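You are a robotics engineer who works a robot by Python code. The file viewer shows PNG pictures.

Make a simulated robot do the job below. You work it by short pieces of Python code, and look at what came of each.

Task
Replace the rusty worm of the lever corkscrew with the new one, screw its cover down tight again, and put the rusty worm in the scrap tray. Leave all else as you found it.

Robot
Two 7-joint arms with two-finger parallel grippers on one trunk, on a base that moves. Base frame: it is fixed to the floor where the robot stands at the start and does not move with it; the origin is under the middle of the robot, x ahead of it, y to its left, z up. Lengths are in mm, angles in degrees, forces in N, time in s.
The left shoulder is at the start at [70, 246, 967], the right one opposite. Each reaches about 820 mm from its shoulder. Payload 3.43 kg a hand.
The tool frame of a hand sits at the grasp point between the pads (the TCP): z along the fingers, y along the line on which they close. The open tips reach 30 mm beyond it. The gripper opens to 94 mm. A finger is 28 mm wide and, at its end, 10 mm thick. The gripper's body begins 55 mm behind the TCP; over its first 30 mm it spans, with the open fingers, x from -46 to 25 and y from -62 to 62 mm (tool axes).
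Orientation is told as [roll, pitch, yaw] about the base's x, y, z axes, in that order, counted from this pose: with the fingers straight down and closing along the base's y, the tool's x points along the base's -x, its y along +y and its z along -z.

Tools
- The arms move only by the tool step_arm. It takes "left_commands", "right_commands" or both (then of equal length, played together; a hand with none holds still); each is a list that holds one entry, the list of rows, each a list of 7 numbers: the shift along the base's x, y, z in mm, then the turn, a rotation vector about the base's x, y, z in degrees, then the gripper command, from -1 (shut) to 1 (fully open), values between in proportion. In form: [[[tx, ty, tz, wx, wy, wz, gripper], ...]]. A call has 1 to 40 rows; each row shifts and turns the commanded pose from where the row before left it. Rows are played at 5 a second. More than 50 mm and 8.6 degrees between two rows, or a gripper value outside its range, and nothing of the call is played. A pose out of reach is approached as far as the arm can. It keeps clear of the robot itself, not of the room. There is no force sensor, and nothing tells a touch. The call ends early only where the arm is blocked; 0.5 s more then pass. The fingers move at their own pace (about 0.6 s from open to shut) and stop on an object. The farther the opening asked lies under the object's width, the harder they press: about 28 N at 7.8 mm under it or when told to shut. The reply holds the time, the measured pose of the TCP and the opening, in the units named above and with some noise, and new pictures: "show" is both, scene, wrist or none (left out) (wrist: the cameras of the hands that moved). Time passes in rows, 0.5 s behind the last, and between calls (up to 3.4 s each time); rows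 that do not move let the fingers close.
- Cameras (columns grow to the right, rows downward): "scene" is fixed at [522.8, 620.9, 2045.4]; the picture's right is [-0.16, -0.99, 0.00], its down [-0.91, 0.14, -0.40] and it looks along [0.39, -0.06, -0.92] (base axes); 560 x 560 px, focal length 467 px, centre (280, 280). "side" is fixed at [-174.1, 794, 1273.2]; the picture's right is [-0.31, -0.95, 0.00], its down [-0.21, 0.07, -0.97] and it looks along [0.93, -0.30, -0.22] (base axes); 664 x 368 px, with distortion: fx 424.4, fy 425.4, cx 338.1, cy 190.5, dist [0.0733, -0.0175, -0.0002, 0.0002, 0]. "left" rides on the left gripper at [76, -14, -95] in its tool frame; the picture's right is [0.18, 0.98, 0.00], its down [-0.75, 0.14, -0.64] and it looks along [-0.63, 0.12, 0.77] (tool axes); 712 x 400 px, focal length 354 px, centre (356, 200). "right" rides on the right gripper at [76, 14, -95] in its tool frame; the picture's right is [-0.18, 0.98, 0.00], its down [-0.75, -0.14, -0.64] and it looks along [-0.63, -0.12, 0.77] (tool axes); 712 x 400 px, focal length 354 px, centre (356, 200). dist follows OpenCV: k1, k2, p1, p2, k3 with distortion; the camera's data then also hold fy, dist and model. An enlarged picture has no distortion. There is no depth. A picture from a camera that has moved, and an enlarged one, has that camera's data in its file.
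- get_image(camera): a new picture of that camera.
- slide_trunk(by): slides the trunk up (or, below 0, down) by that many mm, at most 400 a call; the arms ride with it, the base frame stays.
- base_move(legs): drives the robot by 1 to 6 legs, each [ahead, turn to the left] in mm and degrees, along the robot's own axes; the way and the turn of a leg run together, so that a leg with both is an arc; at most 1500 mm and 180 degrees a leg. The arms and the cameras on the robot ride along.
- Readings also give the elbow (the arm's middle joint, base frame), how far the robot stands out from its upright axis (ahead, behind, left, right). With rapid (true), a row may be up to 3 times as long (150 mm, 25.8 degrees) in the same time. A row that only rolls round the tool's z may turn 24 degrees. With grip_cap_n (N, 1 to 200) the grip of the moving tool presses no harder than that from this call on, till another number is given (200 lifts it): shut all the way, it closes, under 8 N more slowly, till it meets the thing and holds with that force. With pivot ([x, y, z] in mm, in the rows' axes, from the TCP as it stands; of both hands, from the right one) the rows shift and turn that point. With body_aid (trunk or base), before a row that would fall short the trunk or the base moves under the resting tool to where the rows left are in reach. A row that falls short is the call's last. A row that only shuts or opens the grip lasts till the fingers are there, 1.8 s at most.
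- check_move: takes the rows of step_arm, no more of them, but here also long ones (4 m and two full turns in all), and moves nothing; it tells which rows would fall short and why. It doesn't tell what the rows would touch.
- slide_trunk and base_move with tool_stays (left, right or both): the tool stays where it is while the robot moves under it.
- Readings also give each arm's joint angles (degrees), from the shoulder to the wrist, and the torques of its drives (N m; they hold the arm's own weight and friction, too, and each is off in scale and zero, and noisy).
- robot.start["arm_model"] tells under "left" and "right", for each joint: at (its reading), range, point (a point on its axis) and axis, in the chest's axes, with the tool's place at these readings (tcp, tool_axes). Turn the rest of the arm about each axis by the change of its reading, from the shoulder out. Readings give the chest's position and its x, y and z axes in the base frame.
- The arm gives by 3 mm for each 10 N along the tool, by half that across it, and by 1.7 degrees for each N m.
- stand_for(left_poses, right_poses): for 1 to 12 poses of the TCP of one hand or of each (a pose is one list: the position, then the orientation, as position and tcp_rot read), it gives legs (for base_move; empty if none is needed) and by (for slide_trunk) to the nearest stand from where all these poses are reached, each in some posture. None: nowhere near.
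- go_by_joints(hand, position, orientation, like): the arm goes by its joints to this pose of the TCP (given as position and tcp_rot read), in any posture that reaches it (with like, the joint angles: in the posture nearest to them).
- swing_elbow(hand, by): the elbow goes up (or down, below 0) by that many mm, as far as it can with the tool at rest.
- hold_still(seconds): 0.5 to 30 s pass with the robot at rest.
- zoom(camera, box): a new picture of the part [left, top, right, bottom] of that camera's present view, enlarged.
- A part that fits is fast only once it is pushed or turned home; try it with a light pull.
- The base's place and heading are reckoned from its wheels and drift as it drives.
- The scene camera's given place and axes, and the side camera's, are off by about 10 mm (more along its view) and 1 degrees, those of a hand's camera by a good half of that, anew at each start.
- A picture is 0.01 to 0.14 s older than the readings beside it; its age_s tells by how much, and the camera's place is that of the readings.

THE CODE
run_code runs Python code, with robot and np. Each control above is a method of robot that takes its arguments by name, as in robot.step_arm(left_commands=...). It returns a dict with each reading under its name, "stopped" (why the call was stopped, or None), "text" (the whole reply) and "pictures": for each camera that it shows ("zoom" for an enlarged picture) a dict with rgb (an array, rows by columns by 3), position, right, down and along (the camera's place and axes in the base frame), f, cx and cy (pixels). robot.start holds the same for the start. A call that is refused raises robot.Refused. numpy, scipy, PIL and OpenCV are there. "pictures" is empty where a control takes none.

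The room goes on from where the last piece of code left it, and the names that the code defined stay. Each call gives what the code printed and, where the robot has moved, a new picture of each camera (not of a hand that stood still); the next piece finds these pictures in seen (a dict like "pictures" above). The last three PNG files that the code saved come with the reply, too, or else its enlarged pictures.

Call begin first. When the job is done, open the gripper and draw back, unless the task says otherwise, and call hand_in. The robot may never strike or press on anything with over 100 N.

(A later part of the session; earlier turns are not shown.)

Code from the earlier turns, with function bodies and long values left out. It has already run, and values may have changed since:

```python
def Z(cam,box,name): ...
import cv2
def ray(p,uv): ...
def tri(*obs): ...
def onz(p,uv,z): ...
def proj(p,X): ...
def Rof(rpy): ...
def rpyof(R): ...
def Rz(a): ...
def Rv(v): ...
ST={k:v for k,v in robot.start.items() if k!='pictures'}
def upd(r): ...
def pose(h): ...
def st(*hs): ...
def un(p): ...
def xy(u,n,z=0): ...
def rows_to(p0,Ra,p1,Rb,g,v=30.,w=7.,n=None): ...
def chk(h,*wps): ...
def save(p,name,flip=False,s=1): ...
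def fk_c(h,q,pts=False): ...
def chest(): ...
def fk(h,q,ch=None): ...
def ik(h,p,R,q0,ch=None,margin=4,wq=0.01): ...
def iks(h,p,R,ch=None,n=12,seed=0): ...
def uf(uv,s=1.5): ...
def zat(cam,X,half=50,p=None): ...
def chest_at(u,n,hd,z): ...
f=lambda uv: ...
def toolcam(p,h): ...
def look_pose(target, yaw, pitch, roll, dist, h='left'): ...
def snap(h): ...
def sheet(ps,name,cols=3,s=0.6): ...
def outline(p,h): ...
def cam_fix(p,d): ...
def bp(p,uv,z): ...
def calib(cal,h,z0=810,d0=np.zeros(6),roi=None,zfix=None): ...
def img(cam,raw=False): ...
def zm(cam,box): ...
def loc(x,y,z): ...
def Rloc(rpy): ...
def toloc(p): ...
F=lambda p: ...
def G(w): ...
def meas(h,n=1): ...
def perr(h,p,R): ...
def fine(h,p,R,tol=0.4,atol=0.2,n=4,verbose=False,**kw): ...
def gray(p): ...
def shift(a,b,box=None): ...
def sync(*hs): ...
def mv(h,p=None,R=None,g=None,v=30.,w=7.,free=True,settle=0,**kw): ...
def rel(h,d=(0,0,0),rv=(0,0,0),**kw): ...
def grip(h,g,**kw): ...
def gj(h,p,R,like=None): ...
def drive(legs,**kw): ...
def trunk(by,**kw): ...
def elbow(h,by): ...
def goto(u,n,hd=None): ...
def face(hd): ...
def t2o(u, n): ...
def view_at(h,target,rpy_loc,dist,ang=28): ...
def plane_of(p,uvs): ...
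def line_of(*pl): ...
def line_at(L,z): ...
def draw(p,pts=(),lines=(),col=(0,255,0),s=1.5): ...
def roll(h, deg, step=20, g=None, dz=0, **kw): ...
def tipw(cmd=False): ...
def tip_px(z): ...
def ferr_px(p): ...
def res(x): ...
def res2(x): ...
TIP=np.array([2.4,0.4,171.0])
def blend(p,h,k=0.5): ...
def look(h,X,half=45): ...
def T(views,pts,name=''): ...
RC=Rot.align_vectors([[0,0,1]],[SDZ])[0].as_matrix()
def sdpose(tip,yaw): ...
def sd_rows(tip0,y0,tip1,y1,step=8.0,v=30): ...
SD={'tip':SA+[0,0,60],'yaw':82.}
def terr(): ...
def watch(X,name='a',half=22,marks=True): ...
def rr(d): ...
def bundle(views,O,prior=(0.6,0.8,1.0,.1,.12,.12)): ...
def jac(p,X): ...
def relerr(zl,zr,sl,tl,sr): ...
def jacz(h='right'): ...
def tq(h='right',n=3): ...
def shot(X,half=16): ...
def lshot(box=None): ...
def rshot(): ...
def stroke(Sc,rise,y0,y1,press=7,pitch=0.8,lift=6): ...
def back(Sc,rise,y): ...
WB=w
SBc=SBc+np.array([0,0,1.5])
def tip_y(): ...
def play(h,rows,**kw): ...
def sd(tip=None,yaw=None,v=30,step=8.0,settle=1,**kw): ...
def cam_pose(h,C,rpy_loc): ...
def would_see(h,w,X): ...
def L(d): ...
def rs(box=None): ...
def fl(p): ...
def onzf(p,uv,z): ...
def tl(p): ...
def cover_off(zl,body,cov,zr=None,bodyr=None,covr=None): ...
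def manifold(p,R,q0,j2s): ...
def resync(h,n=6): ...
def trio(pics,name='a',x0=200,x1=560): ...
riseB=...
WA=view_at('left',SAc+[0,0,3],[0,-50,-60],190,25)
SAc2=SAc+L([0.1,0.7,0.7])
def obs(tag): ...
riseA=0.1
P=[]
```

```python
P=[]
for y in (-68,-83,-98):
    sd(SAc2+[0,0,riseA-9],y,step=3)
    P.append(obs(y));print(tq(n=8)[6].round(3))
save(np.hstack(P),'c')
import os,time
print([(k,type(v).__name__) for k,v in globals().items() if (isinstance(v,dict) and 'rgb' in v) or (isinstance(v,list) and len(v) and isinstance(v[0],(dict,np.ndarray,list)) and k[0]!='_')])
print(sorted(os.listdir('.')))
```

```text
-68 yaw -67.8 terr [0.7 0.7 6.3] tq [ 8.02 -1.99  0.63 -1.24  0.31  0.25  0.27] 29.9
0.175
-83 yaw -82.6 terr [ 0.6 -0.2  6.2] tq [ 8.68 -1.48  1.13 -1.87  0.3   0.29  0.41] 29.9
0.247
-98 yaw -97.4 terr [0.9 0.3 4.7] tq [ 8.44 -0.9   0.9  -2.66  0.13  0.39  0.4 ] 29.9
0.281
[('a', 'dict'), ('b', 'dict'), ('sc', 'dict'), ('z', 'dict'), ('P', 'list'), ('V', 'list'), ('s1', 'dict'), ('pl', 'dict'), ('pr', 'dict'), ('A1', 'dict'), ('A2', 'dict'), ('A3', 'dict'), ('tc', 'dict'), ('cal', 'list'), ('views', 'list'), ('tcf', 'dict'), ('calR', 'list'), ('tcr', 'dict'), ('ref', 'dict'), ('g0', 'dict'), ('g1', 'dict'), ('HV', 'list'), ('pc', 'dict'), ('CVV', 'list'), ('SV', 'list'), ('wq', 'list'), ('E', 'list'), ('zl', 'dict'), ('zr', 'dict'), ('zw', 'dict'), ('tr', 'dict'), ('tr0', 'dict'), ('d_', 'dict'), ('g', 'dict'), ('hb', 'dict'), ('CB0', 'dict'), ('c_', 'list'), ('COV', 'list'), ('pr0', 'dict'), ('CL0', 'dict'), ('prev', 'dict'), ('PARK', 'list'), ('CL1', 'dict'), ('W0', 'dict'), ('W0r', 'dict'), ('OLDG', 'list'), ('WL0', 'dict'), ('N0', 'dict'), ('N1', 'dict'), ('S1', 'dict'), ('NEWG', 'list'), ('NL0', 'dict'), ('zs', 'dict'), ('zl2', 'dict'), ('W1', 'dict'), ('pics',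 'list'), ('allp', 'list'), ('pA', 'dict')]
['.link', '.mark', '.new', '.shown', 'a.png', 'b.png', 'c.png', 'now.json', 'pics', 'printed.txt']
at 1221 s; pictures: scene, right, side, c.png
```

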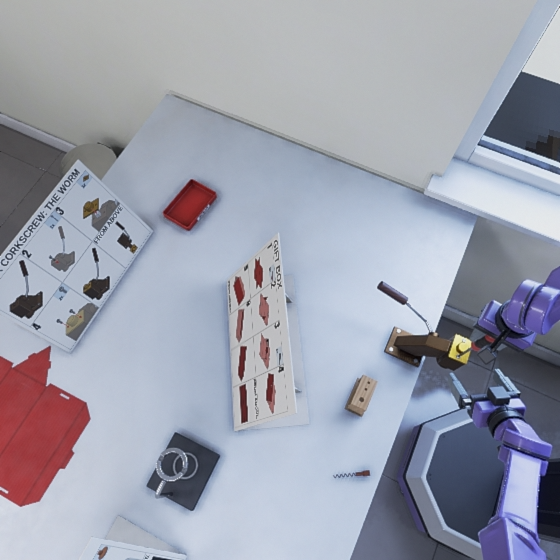

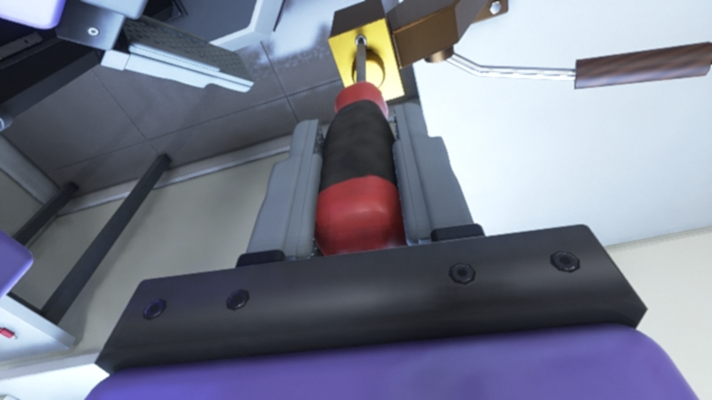

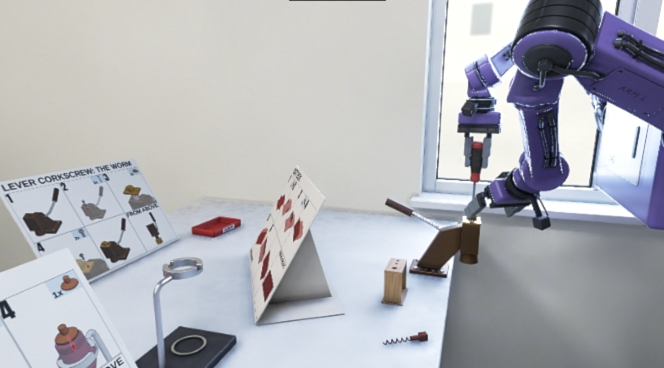

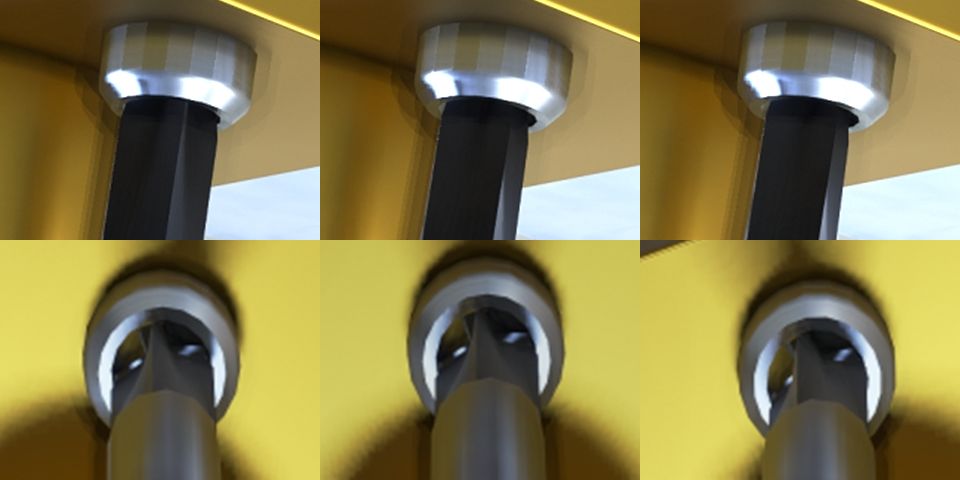

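```python
sd(SAc2+[0,0,riseA-3],v=2,settle=0);sd(SAc2+[0,0,riseA+7],v=3);pA2=lshot()
print(terr(),tq(n=2))
zr=zm('right',[340,26,379,48])
save(np.hstack([pA2['rgb'],zr['rgb']]),'a')
print(RC,TIP)
```

```text
[ 1.53171992  1.07391817 -0.13282644] [12.425  1.07   3.28  -5.495  0.115  0.16  -0.08 ]
[[ 0.9998799  -0.00000775 -0.01549813]
 [-0.00000775  0.9999995  -0.00099988]
 [ 0.01549813  0.00099988  0.9998794 ]] [  2.4   0.4 171. ]
at 1225 s; pictures: scene, right, side, a.png
```

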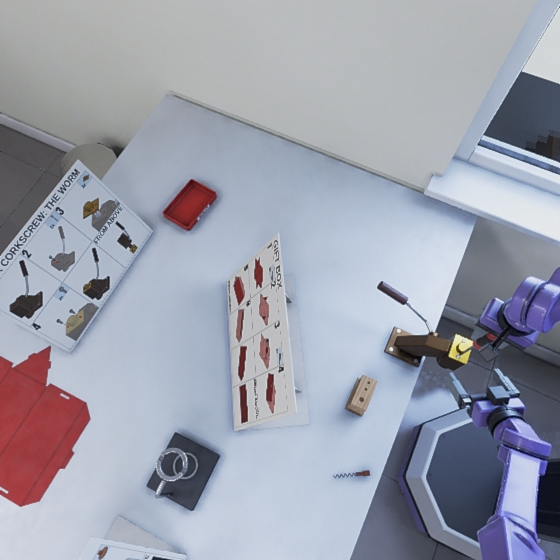

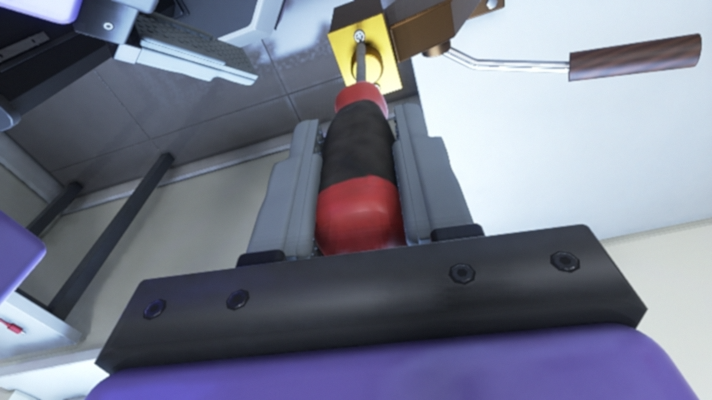

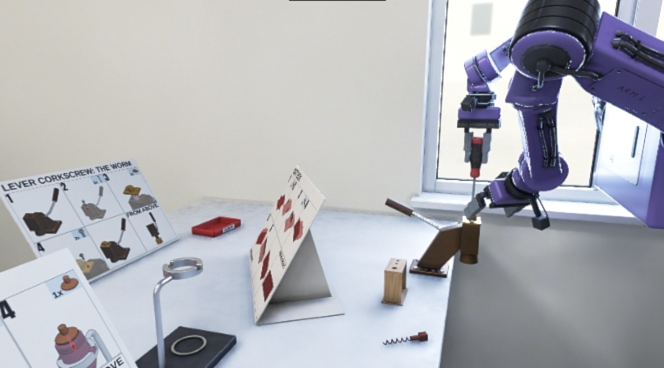

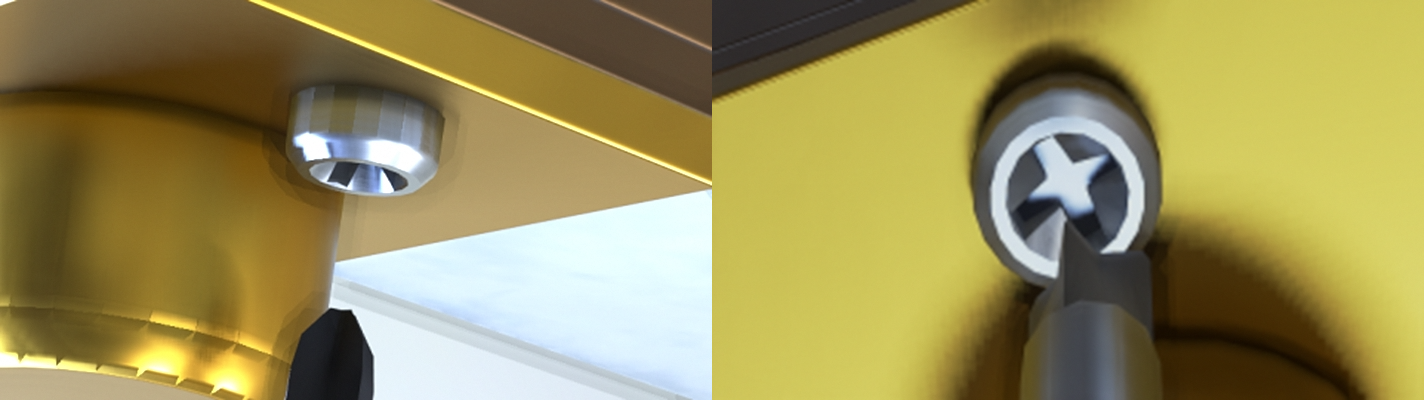

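```python
TIP_OLD=TIP.copy()
TIP=np.array([1.8,1.3,169.9])
SD['tip']=tipw(cmd=True)
X=SAc2+[0,0,22]
sd(X,-98,v=4)
Z=[]
u_,v_=proj(img('left'),X);box=[u_-36,v_-22,u_+44,v_+23]
for y in (-22,68,158,248):
    sd(X,y,step=8.3);upd(robot.hold_still(seconds=0.5));z=blend(zm('left',box),'left');Z.append(z)
    rgb=z['rgb'].astype(int);m=(rgb.max(2)<75)
    m[:120]=False
    ys,xs=np.nonzero(m);y0=np.percentile(ys,0.3);sel=(ys>y0+50)&(ys<y0+70)
    print(y,'tip row',y0,'col',(xs[sel].min()+xs[sel].max())/2,'w',xs[sel].max()-xs[sel].min(),proj(z,X).round(1),terr().round(1))
save(np.hstack([z['rgb'][:,200:520] for z in Z]),'c')
```

```text
-22 tip row 158.0 col 344.0 w 72 [329.6 210.4] [ 0.4  0.4 -0.4]
68 tip row 158.0 col 325.0 w 72 [329.7 210.1] [-0.5 -0.3 -0.2]
158 tip row 156.0 col 334.0 w 72 [330.6 210.3] [ 0.9 -0.7 -0.8]
248 tip row 170.0 col 333.5 w 71 [330.5 210.4] [ 1.  -1.1 -0. ]
at 1239 s; pictures: scene, right, side, c.png
```

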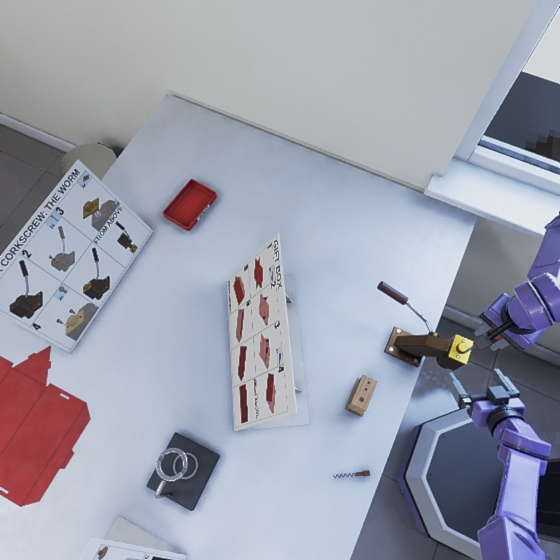

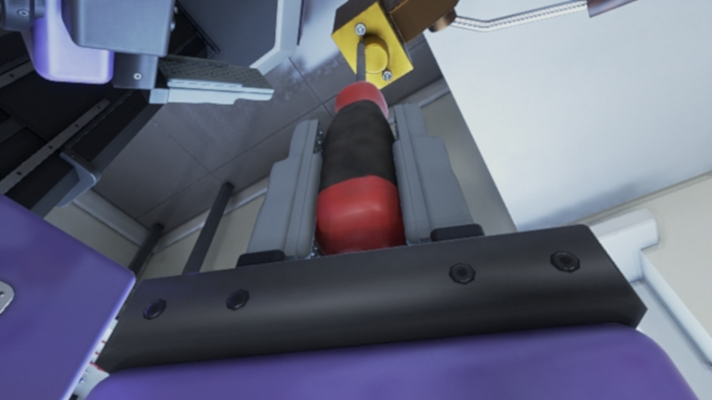

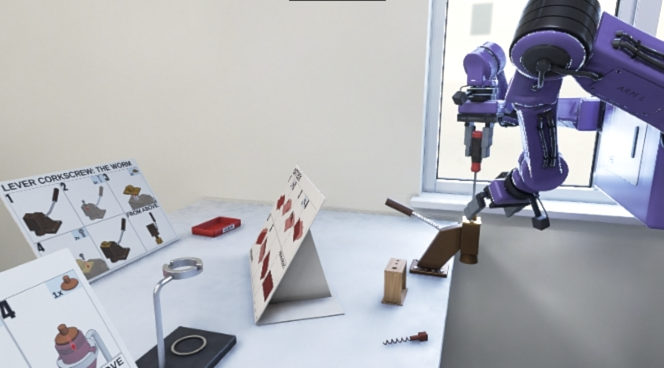

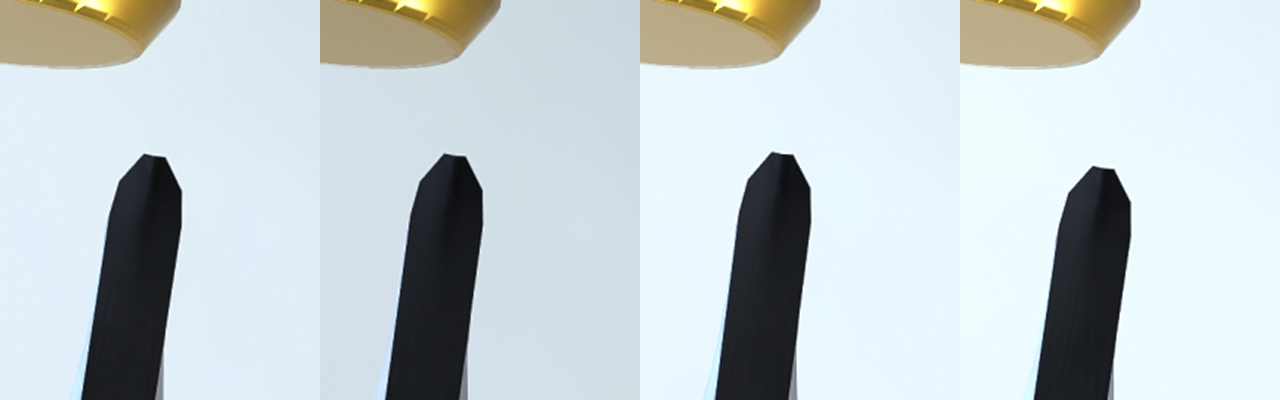

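```python
sd(SAc2+[0,0,30],248,v=8)
sd(SBc+[0,0,30],248,v=8)
mv('left',*WB,v=15,w=4)
sd(SBc+[0,0,5.5],248,v=4);print(terr(),ST['right_joint angles'])
u_,v_=proj(img('left'),SBc+[0,0,1]);LBOX=[u_-40,v_-25,u_+40,v_+20]
a=lshot();zr=zm('right',[340,26,379,48])
save(np.hstack([a['rgb'],zr['rgb']]),'a')
```

```text
[ 1.61888698 -0.02984907 -0.90931091] [85.7, 51.2, 113.6, 123.2, -26.7, -140.3, -121.2]
at 1246 s; pictures: scene, right, left, side, a.png
```

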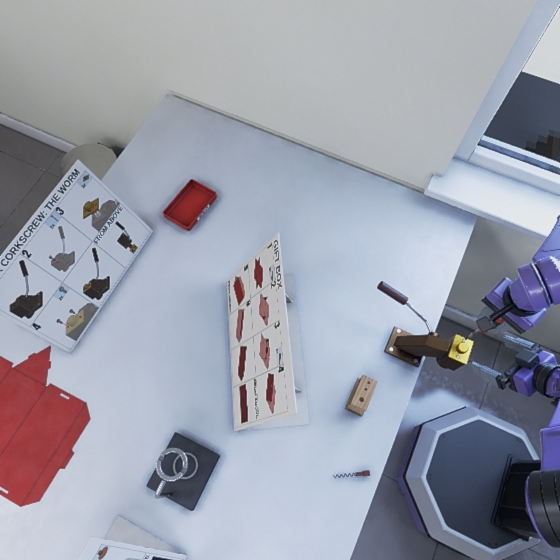

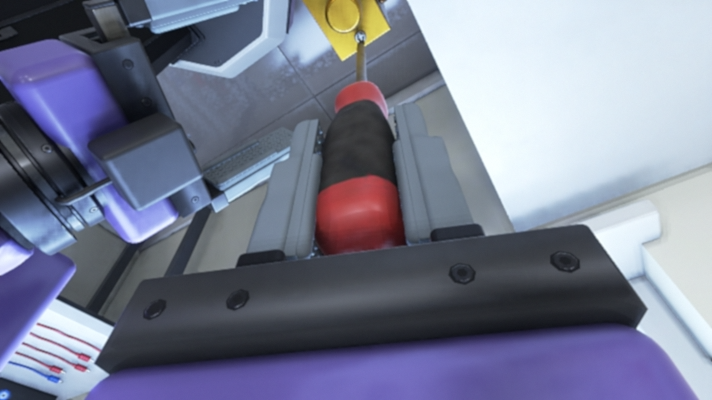

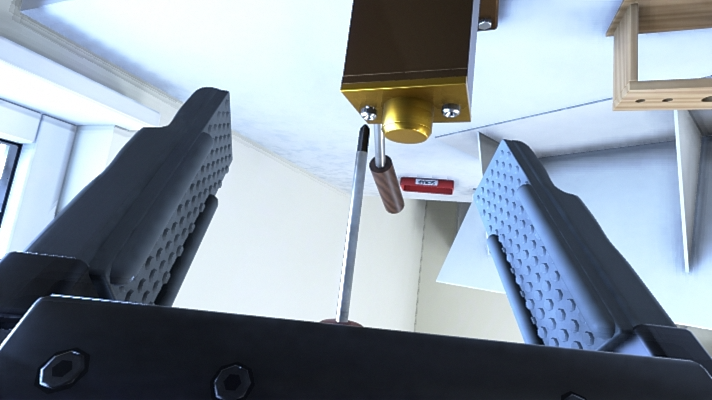

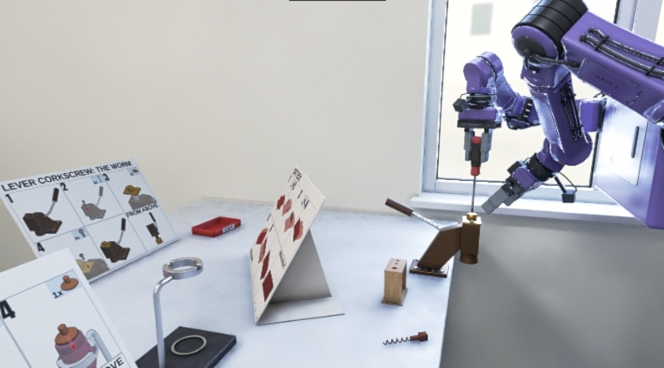

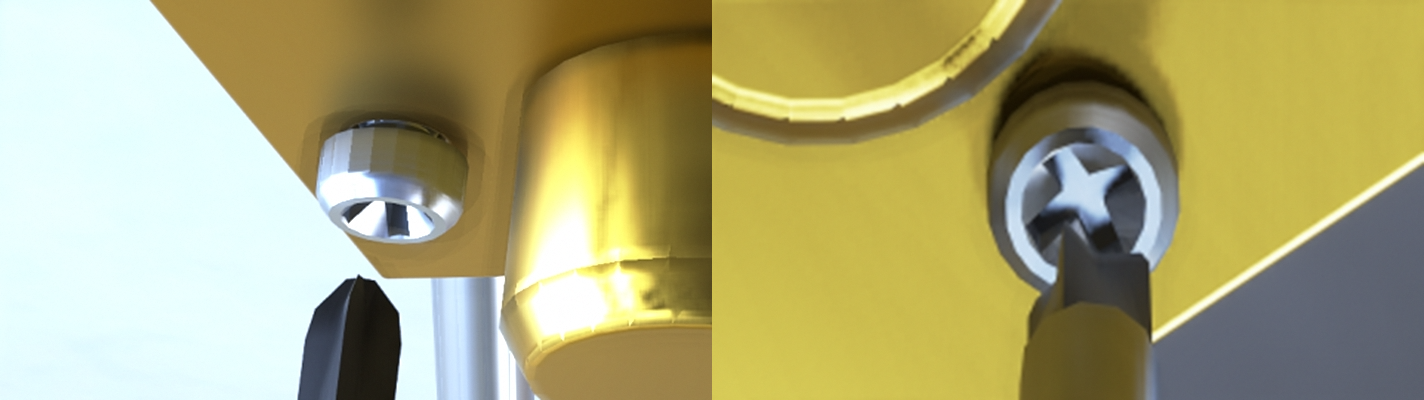

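```python
SBc2=SBc+L([0,1.1,0])
sd(SBc2+[0,0,riseB+3],248,v=2)
sd(SBc2+[0,0,riseB-2],248,v=2,settle=0);sd(SBc2+[0,0,riseB-8],v=2.5)
def obs(tag,n=3):
    t=tq(n=n);a=lshot();b=zm('right',[341,26.5,380,48.5])
    yaw=rpyof(Rz(-50.8)@pose('right')[1]@RC.T)[2]
    print(tag,'yaw',round(yaw,1),'terr',terr().round(1),'tq',t.round(2),ST['right_opening'])
    return np.vstack([a['rgb'][80:320,230:550],cv2.resize(b['rgb'][100:400,156:556],(320,240))])
P=[obs(248)]
for y in (128,8,-98):
    sd(SBc2+[0,0,riseB-8+0.8*(y-248)/360],y,step=8.3)
    P.append(obs(y))
save(np.hstack(P),'c')
```

```text
248 yaw -111.9 terr [ 0.1 -0.5  5.2] tq [ 9.88  0.63  2.39  0.29  0.13  0.26 -0.05] 29.8
128 yaw 128.0 terr [ 2.6 -0.5  5.2] tq [10.13 -0.93  3.37 -0.26  0.19  0.12 -0.03] 29.8
8 yaw 8.1 terr [ 2.  -0.6  5.5] tq [ 8.88 -2.65  2.73 -0.9   0.57  0.39 -0.01] 29.8
-98 yaw -98.0 terr [2.3 0.8 5. ] tq [ 7.9  -2.77  1.49 -1.65  0.4   0.03 -0.02] 29.8
at 1267 s; pictures: scene, right, side, c.png
```

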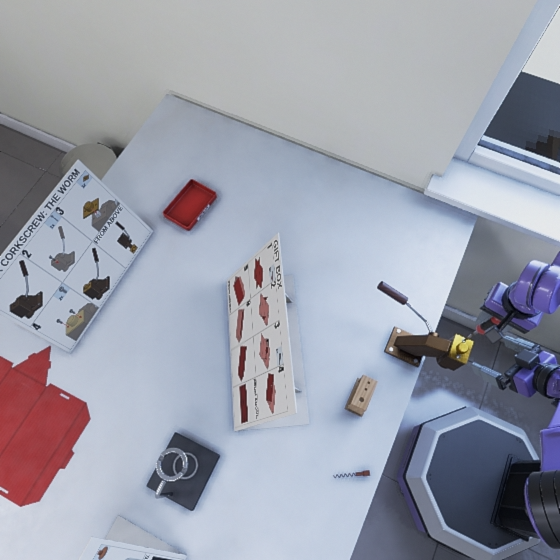

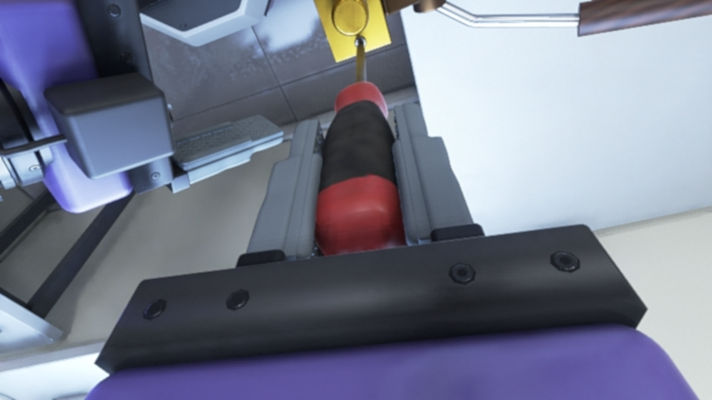

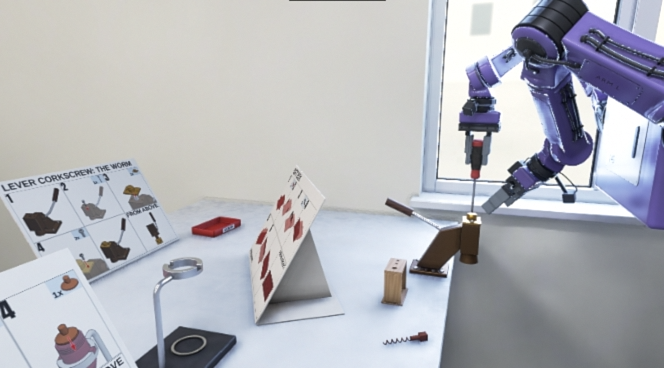

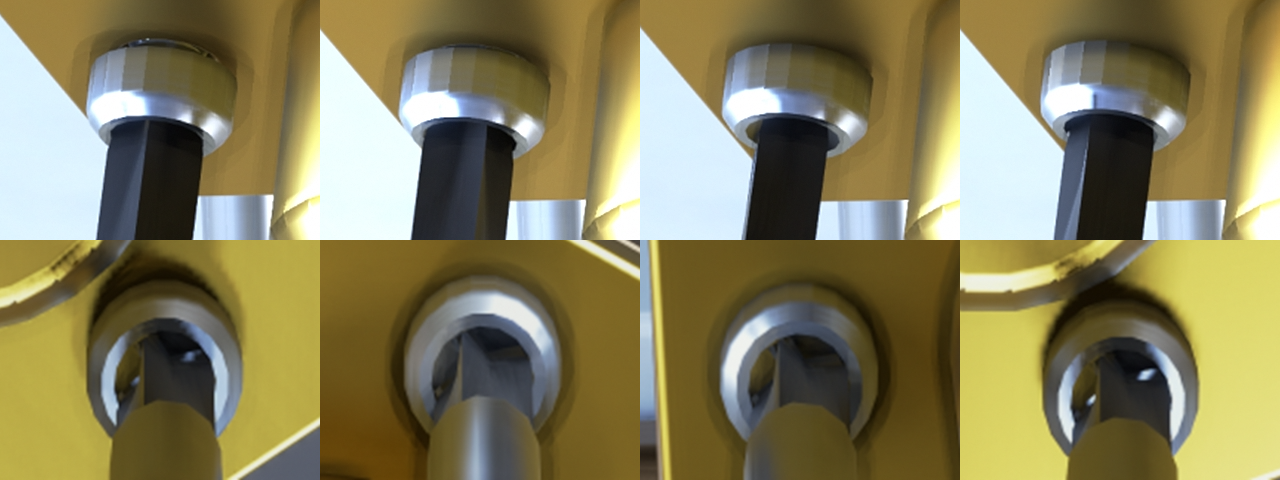

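```python
riseB=0.1
sd(SBc2+[0,0,riseB-2],v=2.5,settle=0);sd(SBc2+[0,0,riseB+6],v=3)
sd(SBc2+[0,0,riseB+6],262,step=8.3,settle=0);sd(SBc2+[0,0,riseB+3.5],v=3)
a=lshot();zr=zm('right',[341,26.5,380,48.5]);print(terr())
save(np.hstack([a['rgb'],zr['rgb']]),'a')
```

```text
[ 1.01932362  0.24878874 -0.11154353]
at 1280 s; pictures: scene, right, side, a.png
```

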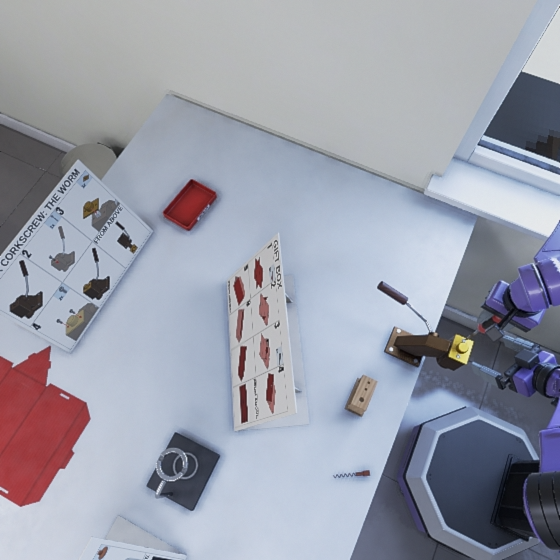

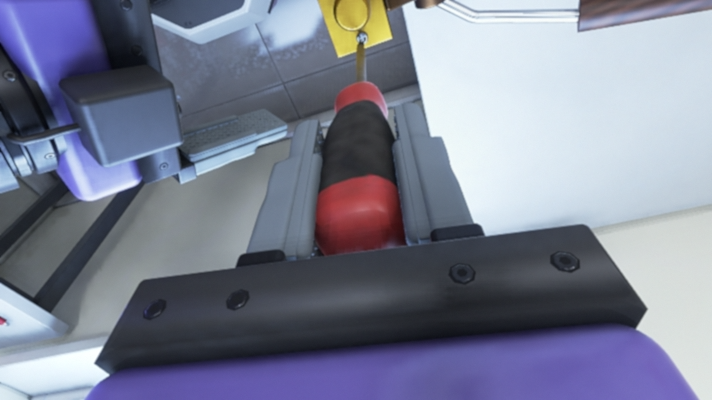

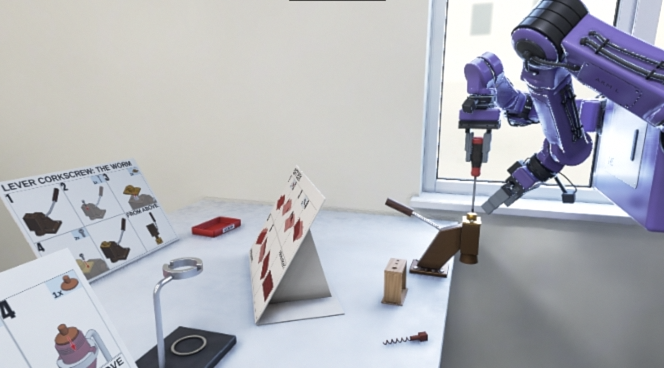

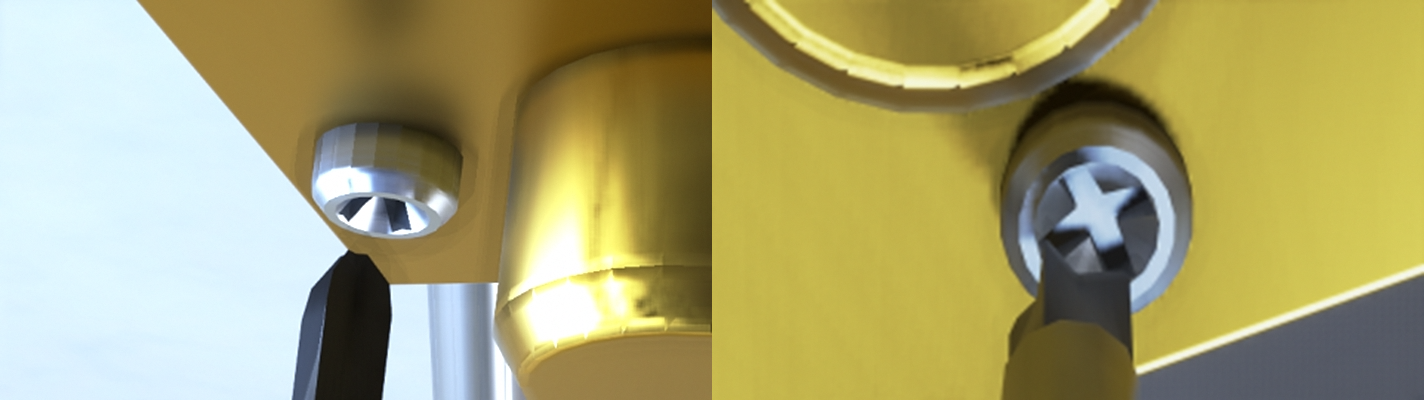

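```python
TIP=np.array([0.9,1.2,169.9]);SD['tip']=tipw(cmd=True)
SBc3=SBc2+L([0.8,0.1,0])
sd(SBc3+[0,0,riseB+3],262,v=1)
sd(SBc3+[0,0,riseB-2],262,v=2,settle=0);sd(SBc3+[0,0,riseB-8.5],v=2.5)
P=[obs(262)]
for y in (172,82,37):
    sd(SBc3+[0,0,riseB-8.5],y,step=6)
    P.append(obs(y))
save(np.hstack(P),'c')
```

```text
262 yaw -98.2 terr [ 1.1 -0.2  6.1] tq [ 8.9   0.    1.73  0.27  0.28  0.51 -0.05] 29.8
172 yaw 172.2 terr [-0.1  0.2  5.4] tq [10.51 -1.19  2.68 -0.57  0.32  0.32  0.07] 29.8
82 yaw 82.3 terr [2.1 0.3 6.2] tq [ 9.47 -2.28  2.79 -0.75  0.32  0.38  0.1 ] 29.9
37 yaw 37.4 terr [ 0.3 -0.6  6. ] tq [ 9.42 -2.88  2.28 -1.02  0.42  0.5   0.17] 30.1
at 1300 s; pictures: scene, right, side, c.png
```

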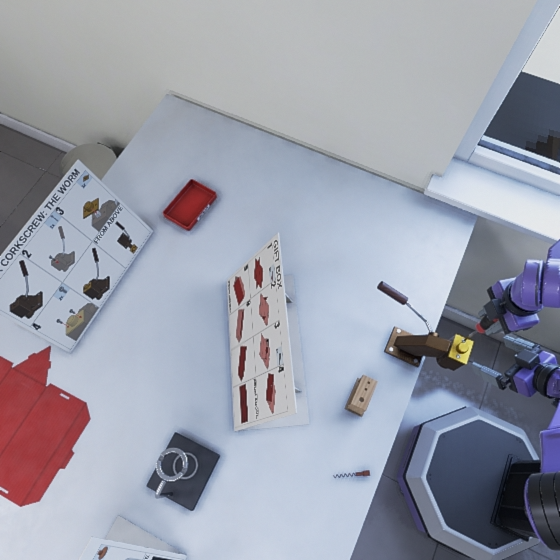

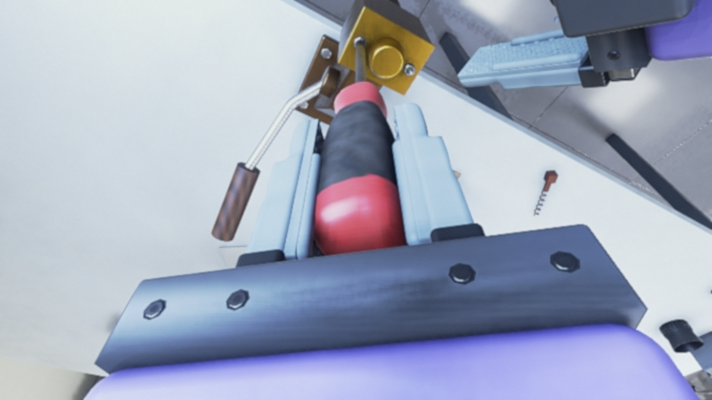

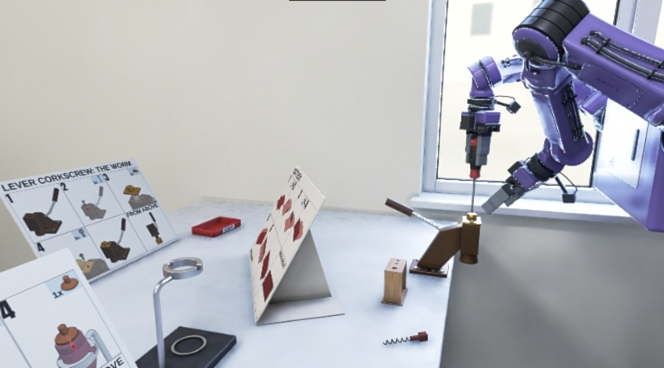

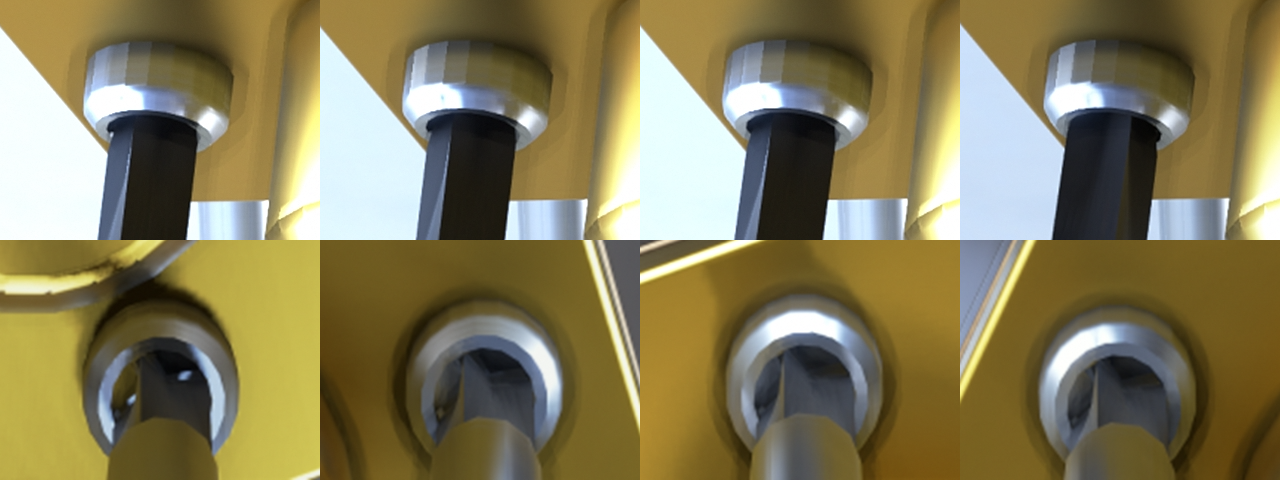

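```python
P=[]
for y in (22,10,0,-10):
    sd(SBc3+[0,0,riseB-8],y,step=3)
    P.append(obs(y))
save(np.hstack(P),'c')
```

```text
22 yaw 22.6 terr [-0.6 -0.6  5.6] tq [ 9.1  -3.13  2.64 -1.41  0.21  0.57  0.3 ] 29.7
10 yaw 10.5 terr [-0.8 -0.3  5.6] tq [ 8.91 -2.83  2.59 -1.47  0.37  0.39  0.23] 29.7
0 yaw 0.3 terr [0.1 0.3 5.4] tq [ 9.09 -2.65  2.69 -1.55  0.04  0.55  0.35] 29.8
-10 yaw -9.2 terr [-0.5  0.2  5.4] tq [ 9.4  -2.61  2.34 -1.74  0.15  0.65  0.44] 29.8
at 1314 s; pictures: scene, right, side, c.png
```

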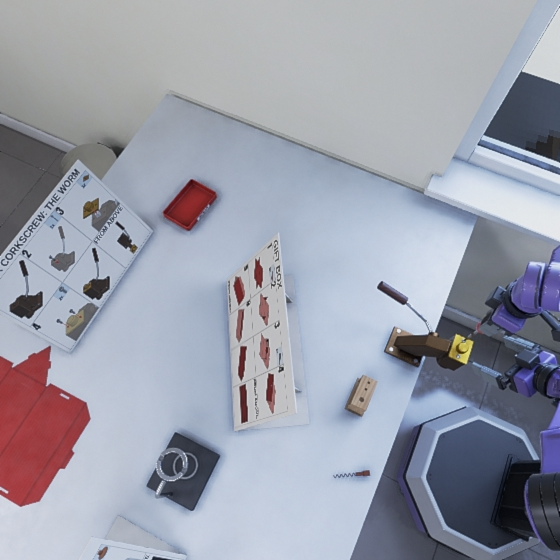

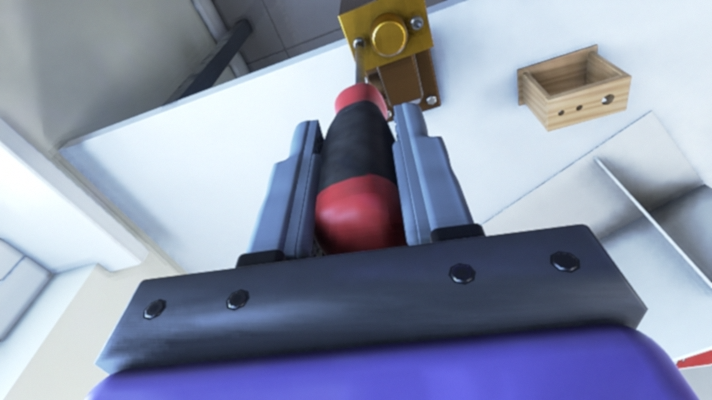

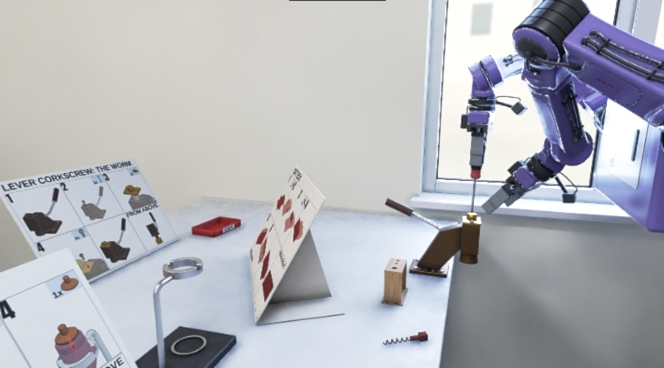

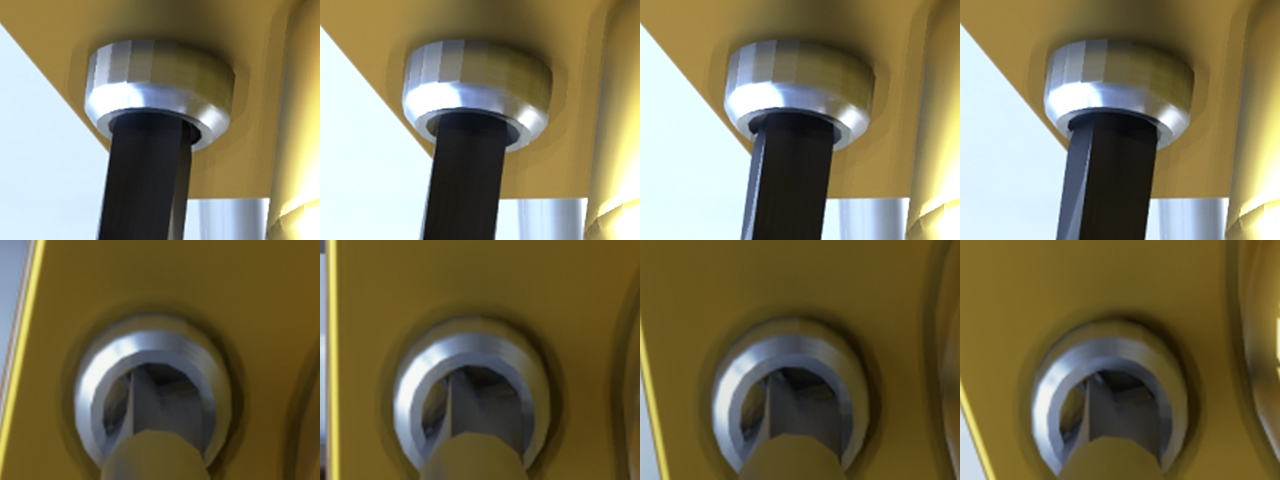

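```python
P=[]
for y in (-17,-24):
    sd(SBc3+[0,0,riseB-8],y,step=2.5)
    P.append(obs(y))
save(np.hstack(P),'c')
```

```text
-17 yaw -15.4 terr [ 0.2 -0.5  4.9] tq [ 9.4  -2.56  2.22 -2.13  0.21  0.66  0.77] 29.9
-24 yaw -22.4 terr [1.7 1.3 5. ] tq [10.09 -2.17  2.92 -2.86  0.21  0.73  0.97] 31.6
at 1320 s; pictures: scene, right, side, c.png
```

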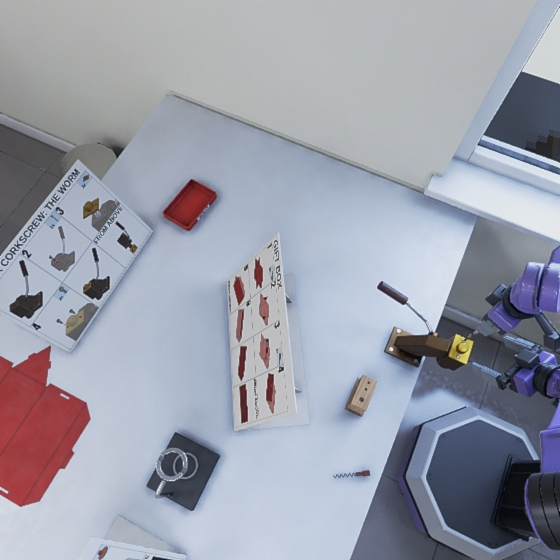

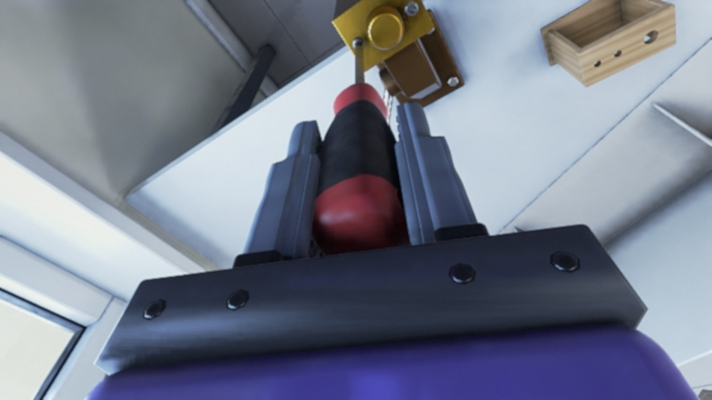

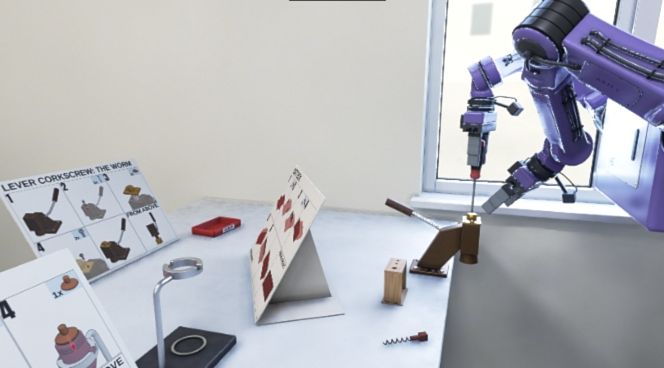

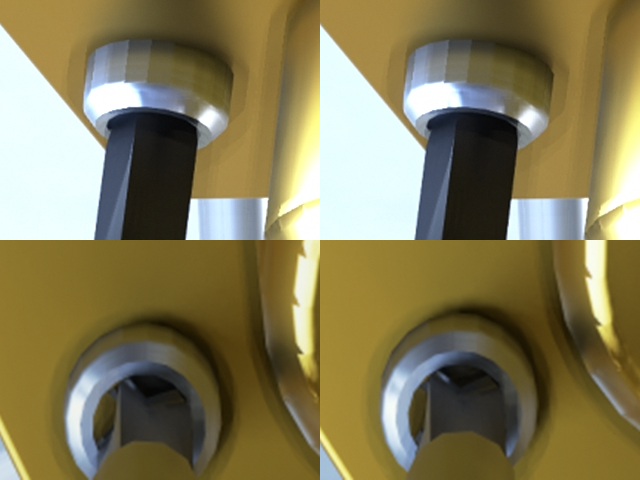

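```python
sd(SBc3+[0,0,riseB-7],-15,step=2);print(tq(n=2),ST['right_opening'])
sd(SBc3+[0,0,riseB-3],v=2,settle=0);sd(SBc3+[0,0,riseB+6],v=3)
a=lshot();zr=zm('right',[341,26.5,380,48.5]);print(terr(),ST['right_opening'])
pB=a
save(np.hstack([a['rgb'],zr['rgb']]),'a')
```

```text
[10.16  -2.67   3.345 -1.83   0.265  0.215 -0.015] 31.6
[ 0.04852032 -0.80494497  0.70168439] 31.6
at 1324 s; pictures: scene, right, side, a.png
```

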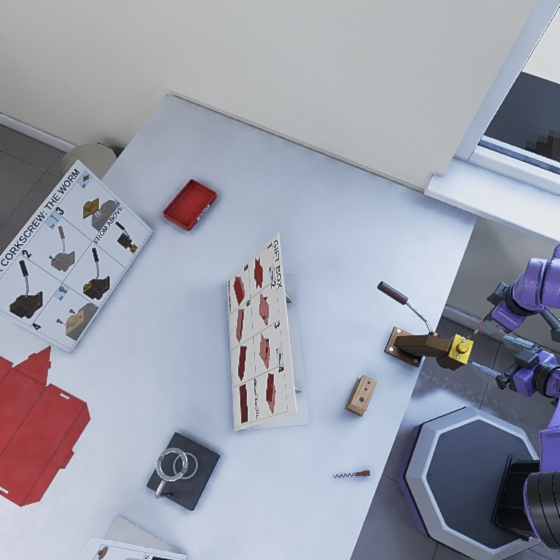

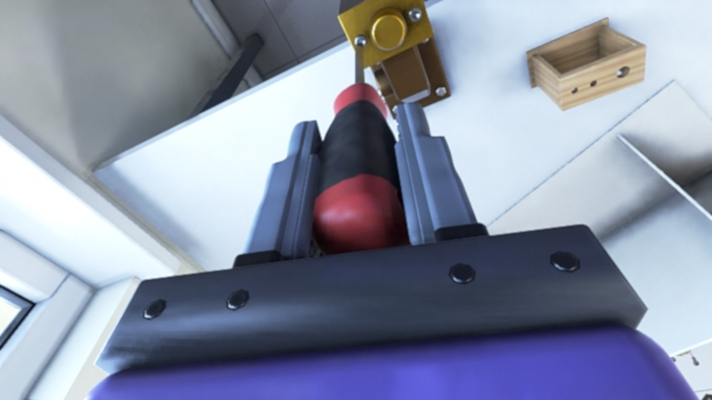

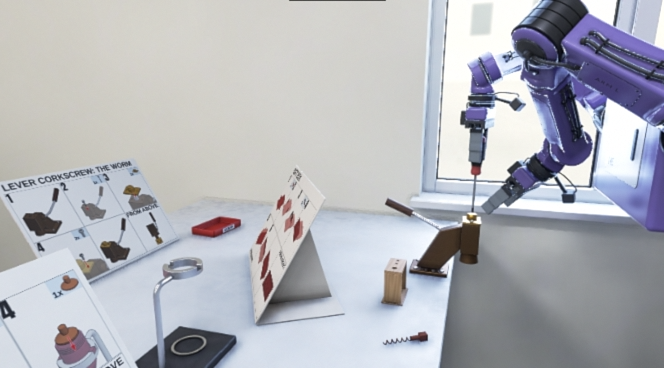

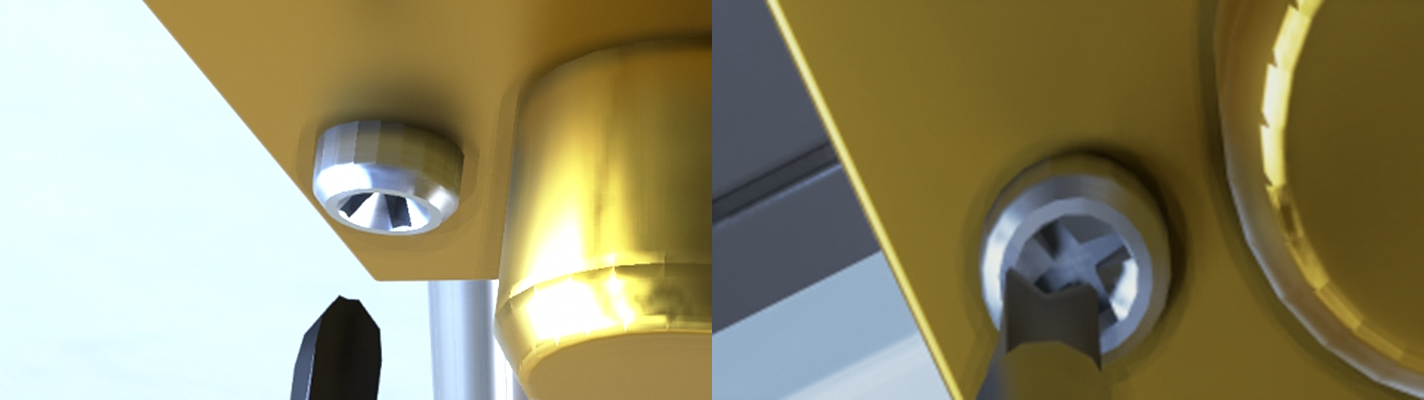

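```python
sd(SBc3+[0,0,30],v=8)
TIP=np.array([-0.1,0.15,169.4]);RC_OLD=RC.copy();RC=np.eye(3)
SD['tip']=tipw(cmd=True)
mv('left',*WA,v=15,w=4)
sd(SAc2+[0,0,30],75,v=8,step=8.3)
sd(SAc2+[0,0,4.5],75,v=4);print(terr(),ST['right_joint angles'],ST['right_opening'])
u_,v_=proj(img('left'),SAc2+[0,0,1]);LBOX=[u_-33,v_-25,u_+47,v_+20]
a=lshot();zr=zm('right',[340,27.5,379,49.5])
save(np.hstack([a['rgb'],zr['rgb']]),'a')
```

```text
[ 0.16008193 -1.2013708  -0.81490763] [121.8, 45.1, 76.7, 120.1, -32.0, -106.6, 30.7] 31.6
at 1334 s; pictures: scene, right, left, side, a.png
```

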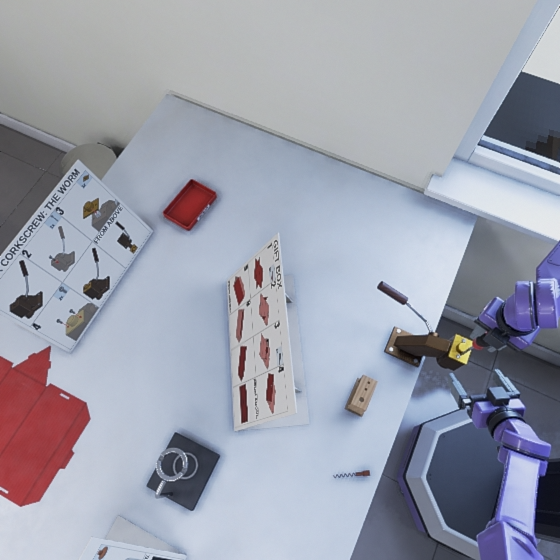

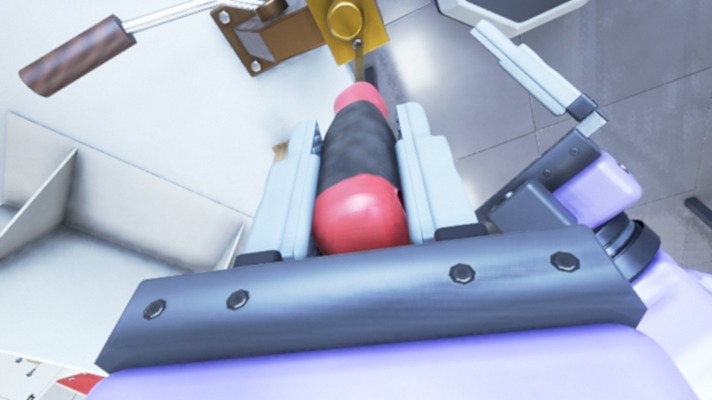

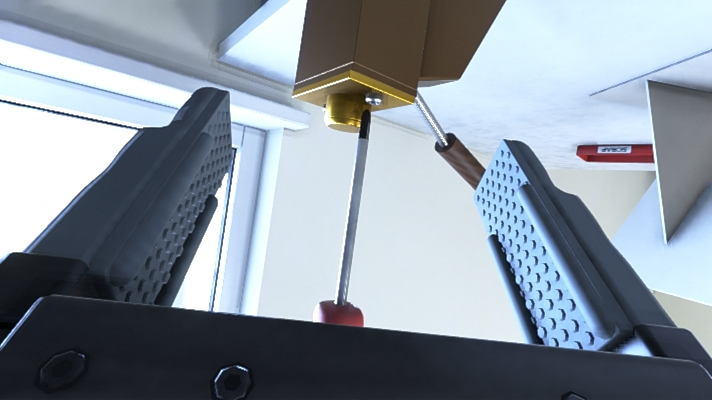

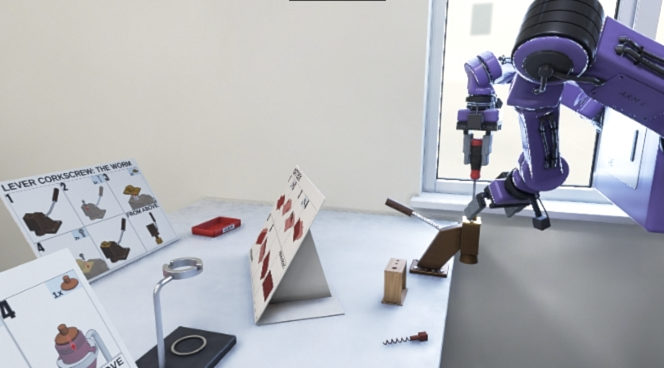

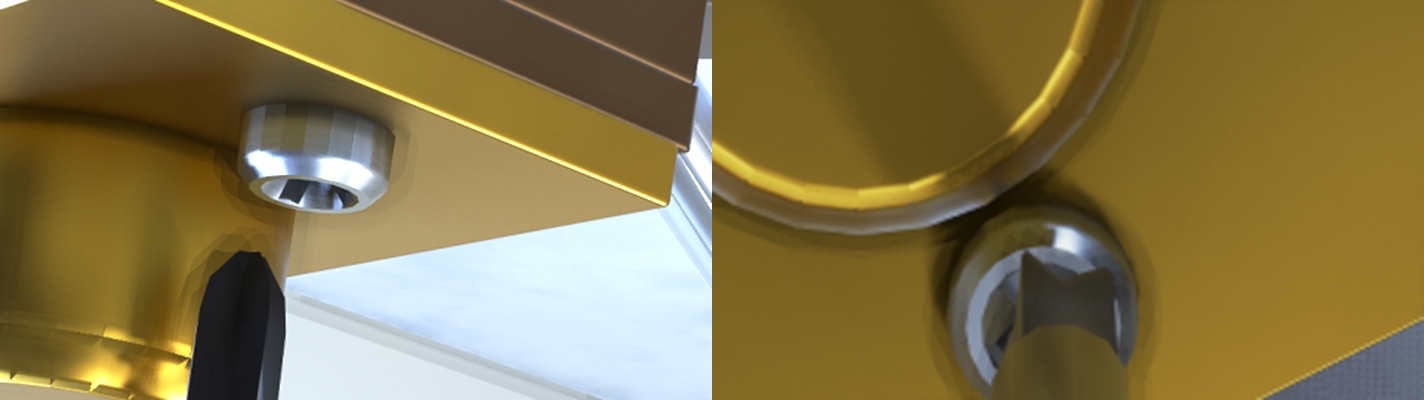

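```python
SAc3=SAc2+L([2.2,2.2,0])
sd(SAc3+[0,0,6],75,v=2);sd(SAc3+[0,0,4],75,v=2);print(terr())
a=lshot();zr=zm('right',[340,27.5,379,49.5])
save(np.hstack([a['rgb'],zr['rgb']]),'a')
```

```text
[-0.10255685 -1.82129755 -0.71490763]
at 1335 s; pictures: scene, side, a.png
```

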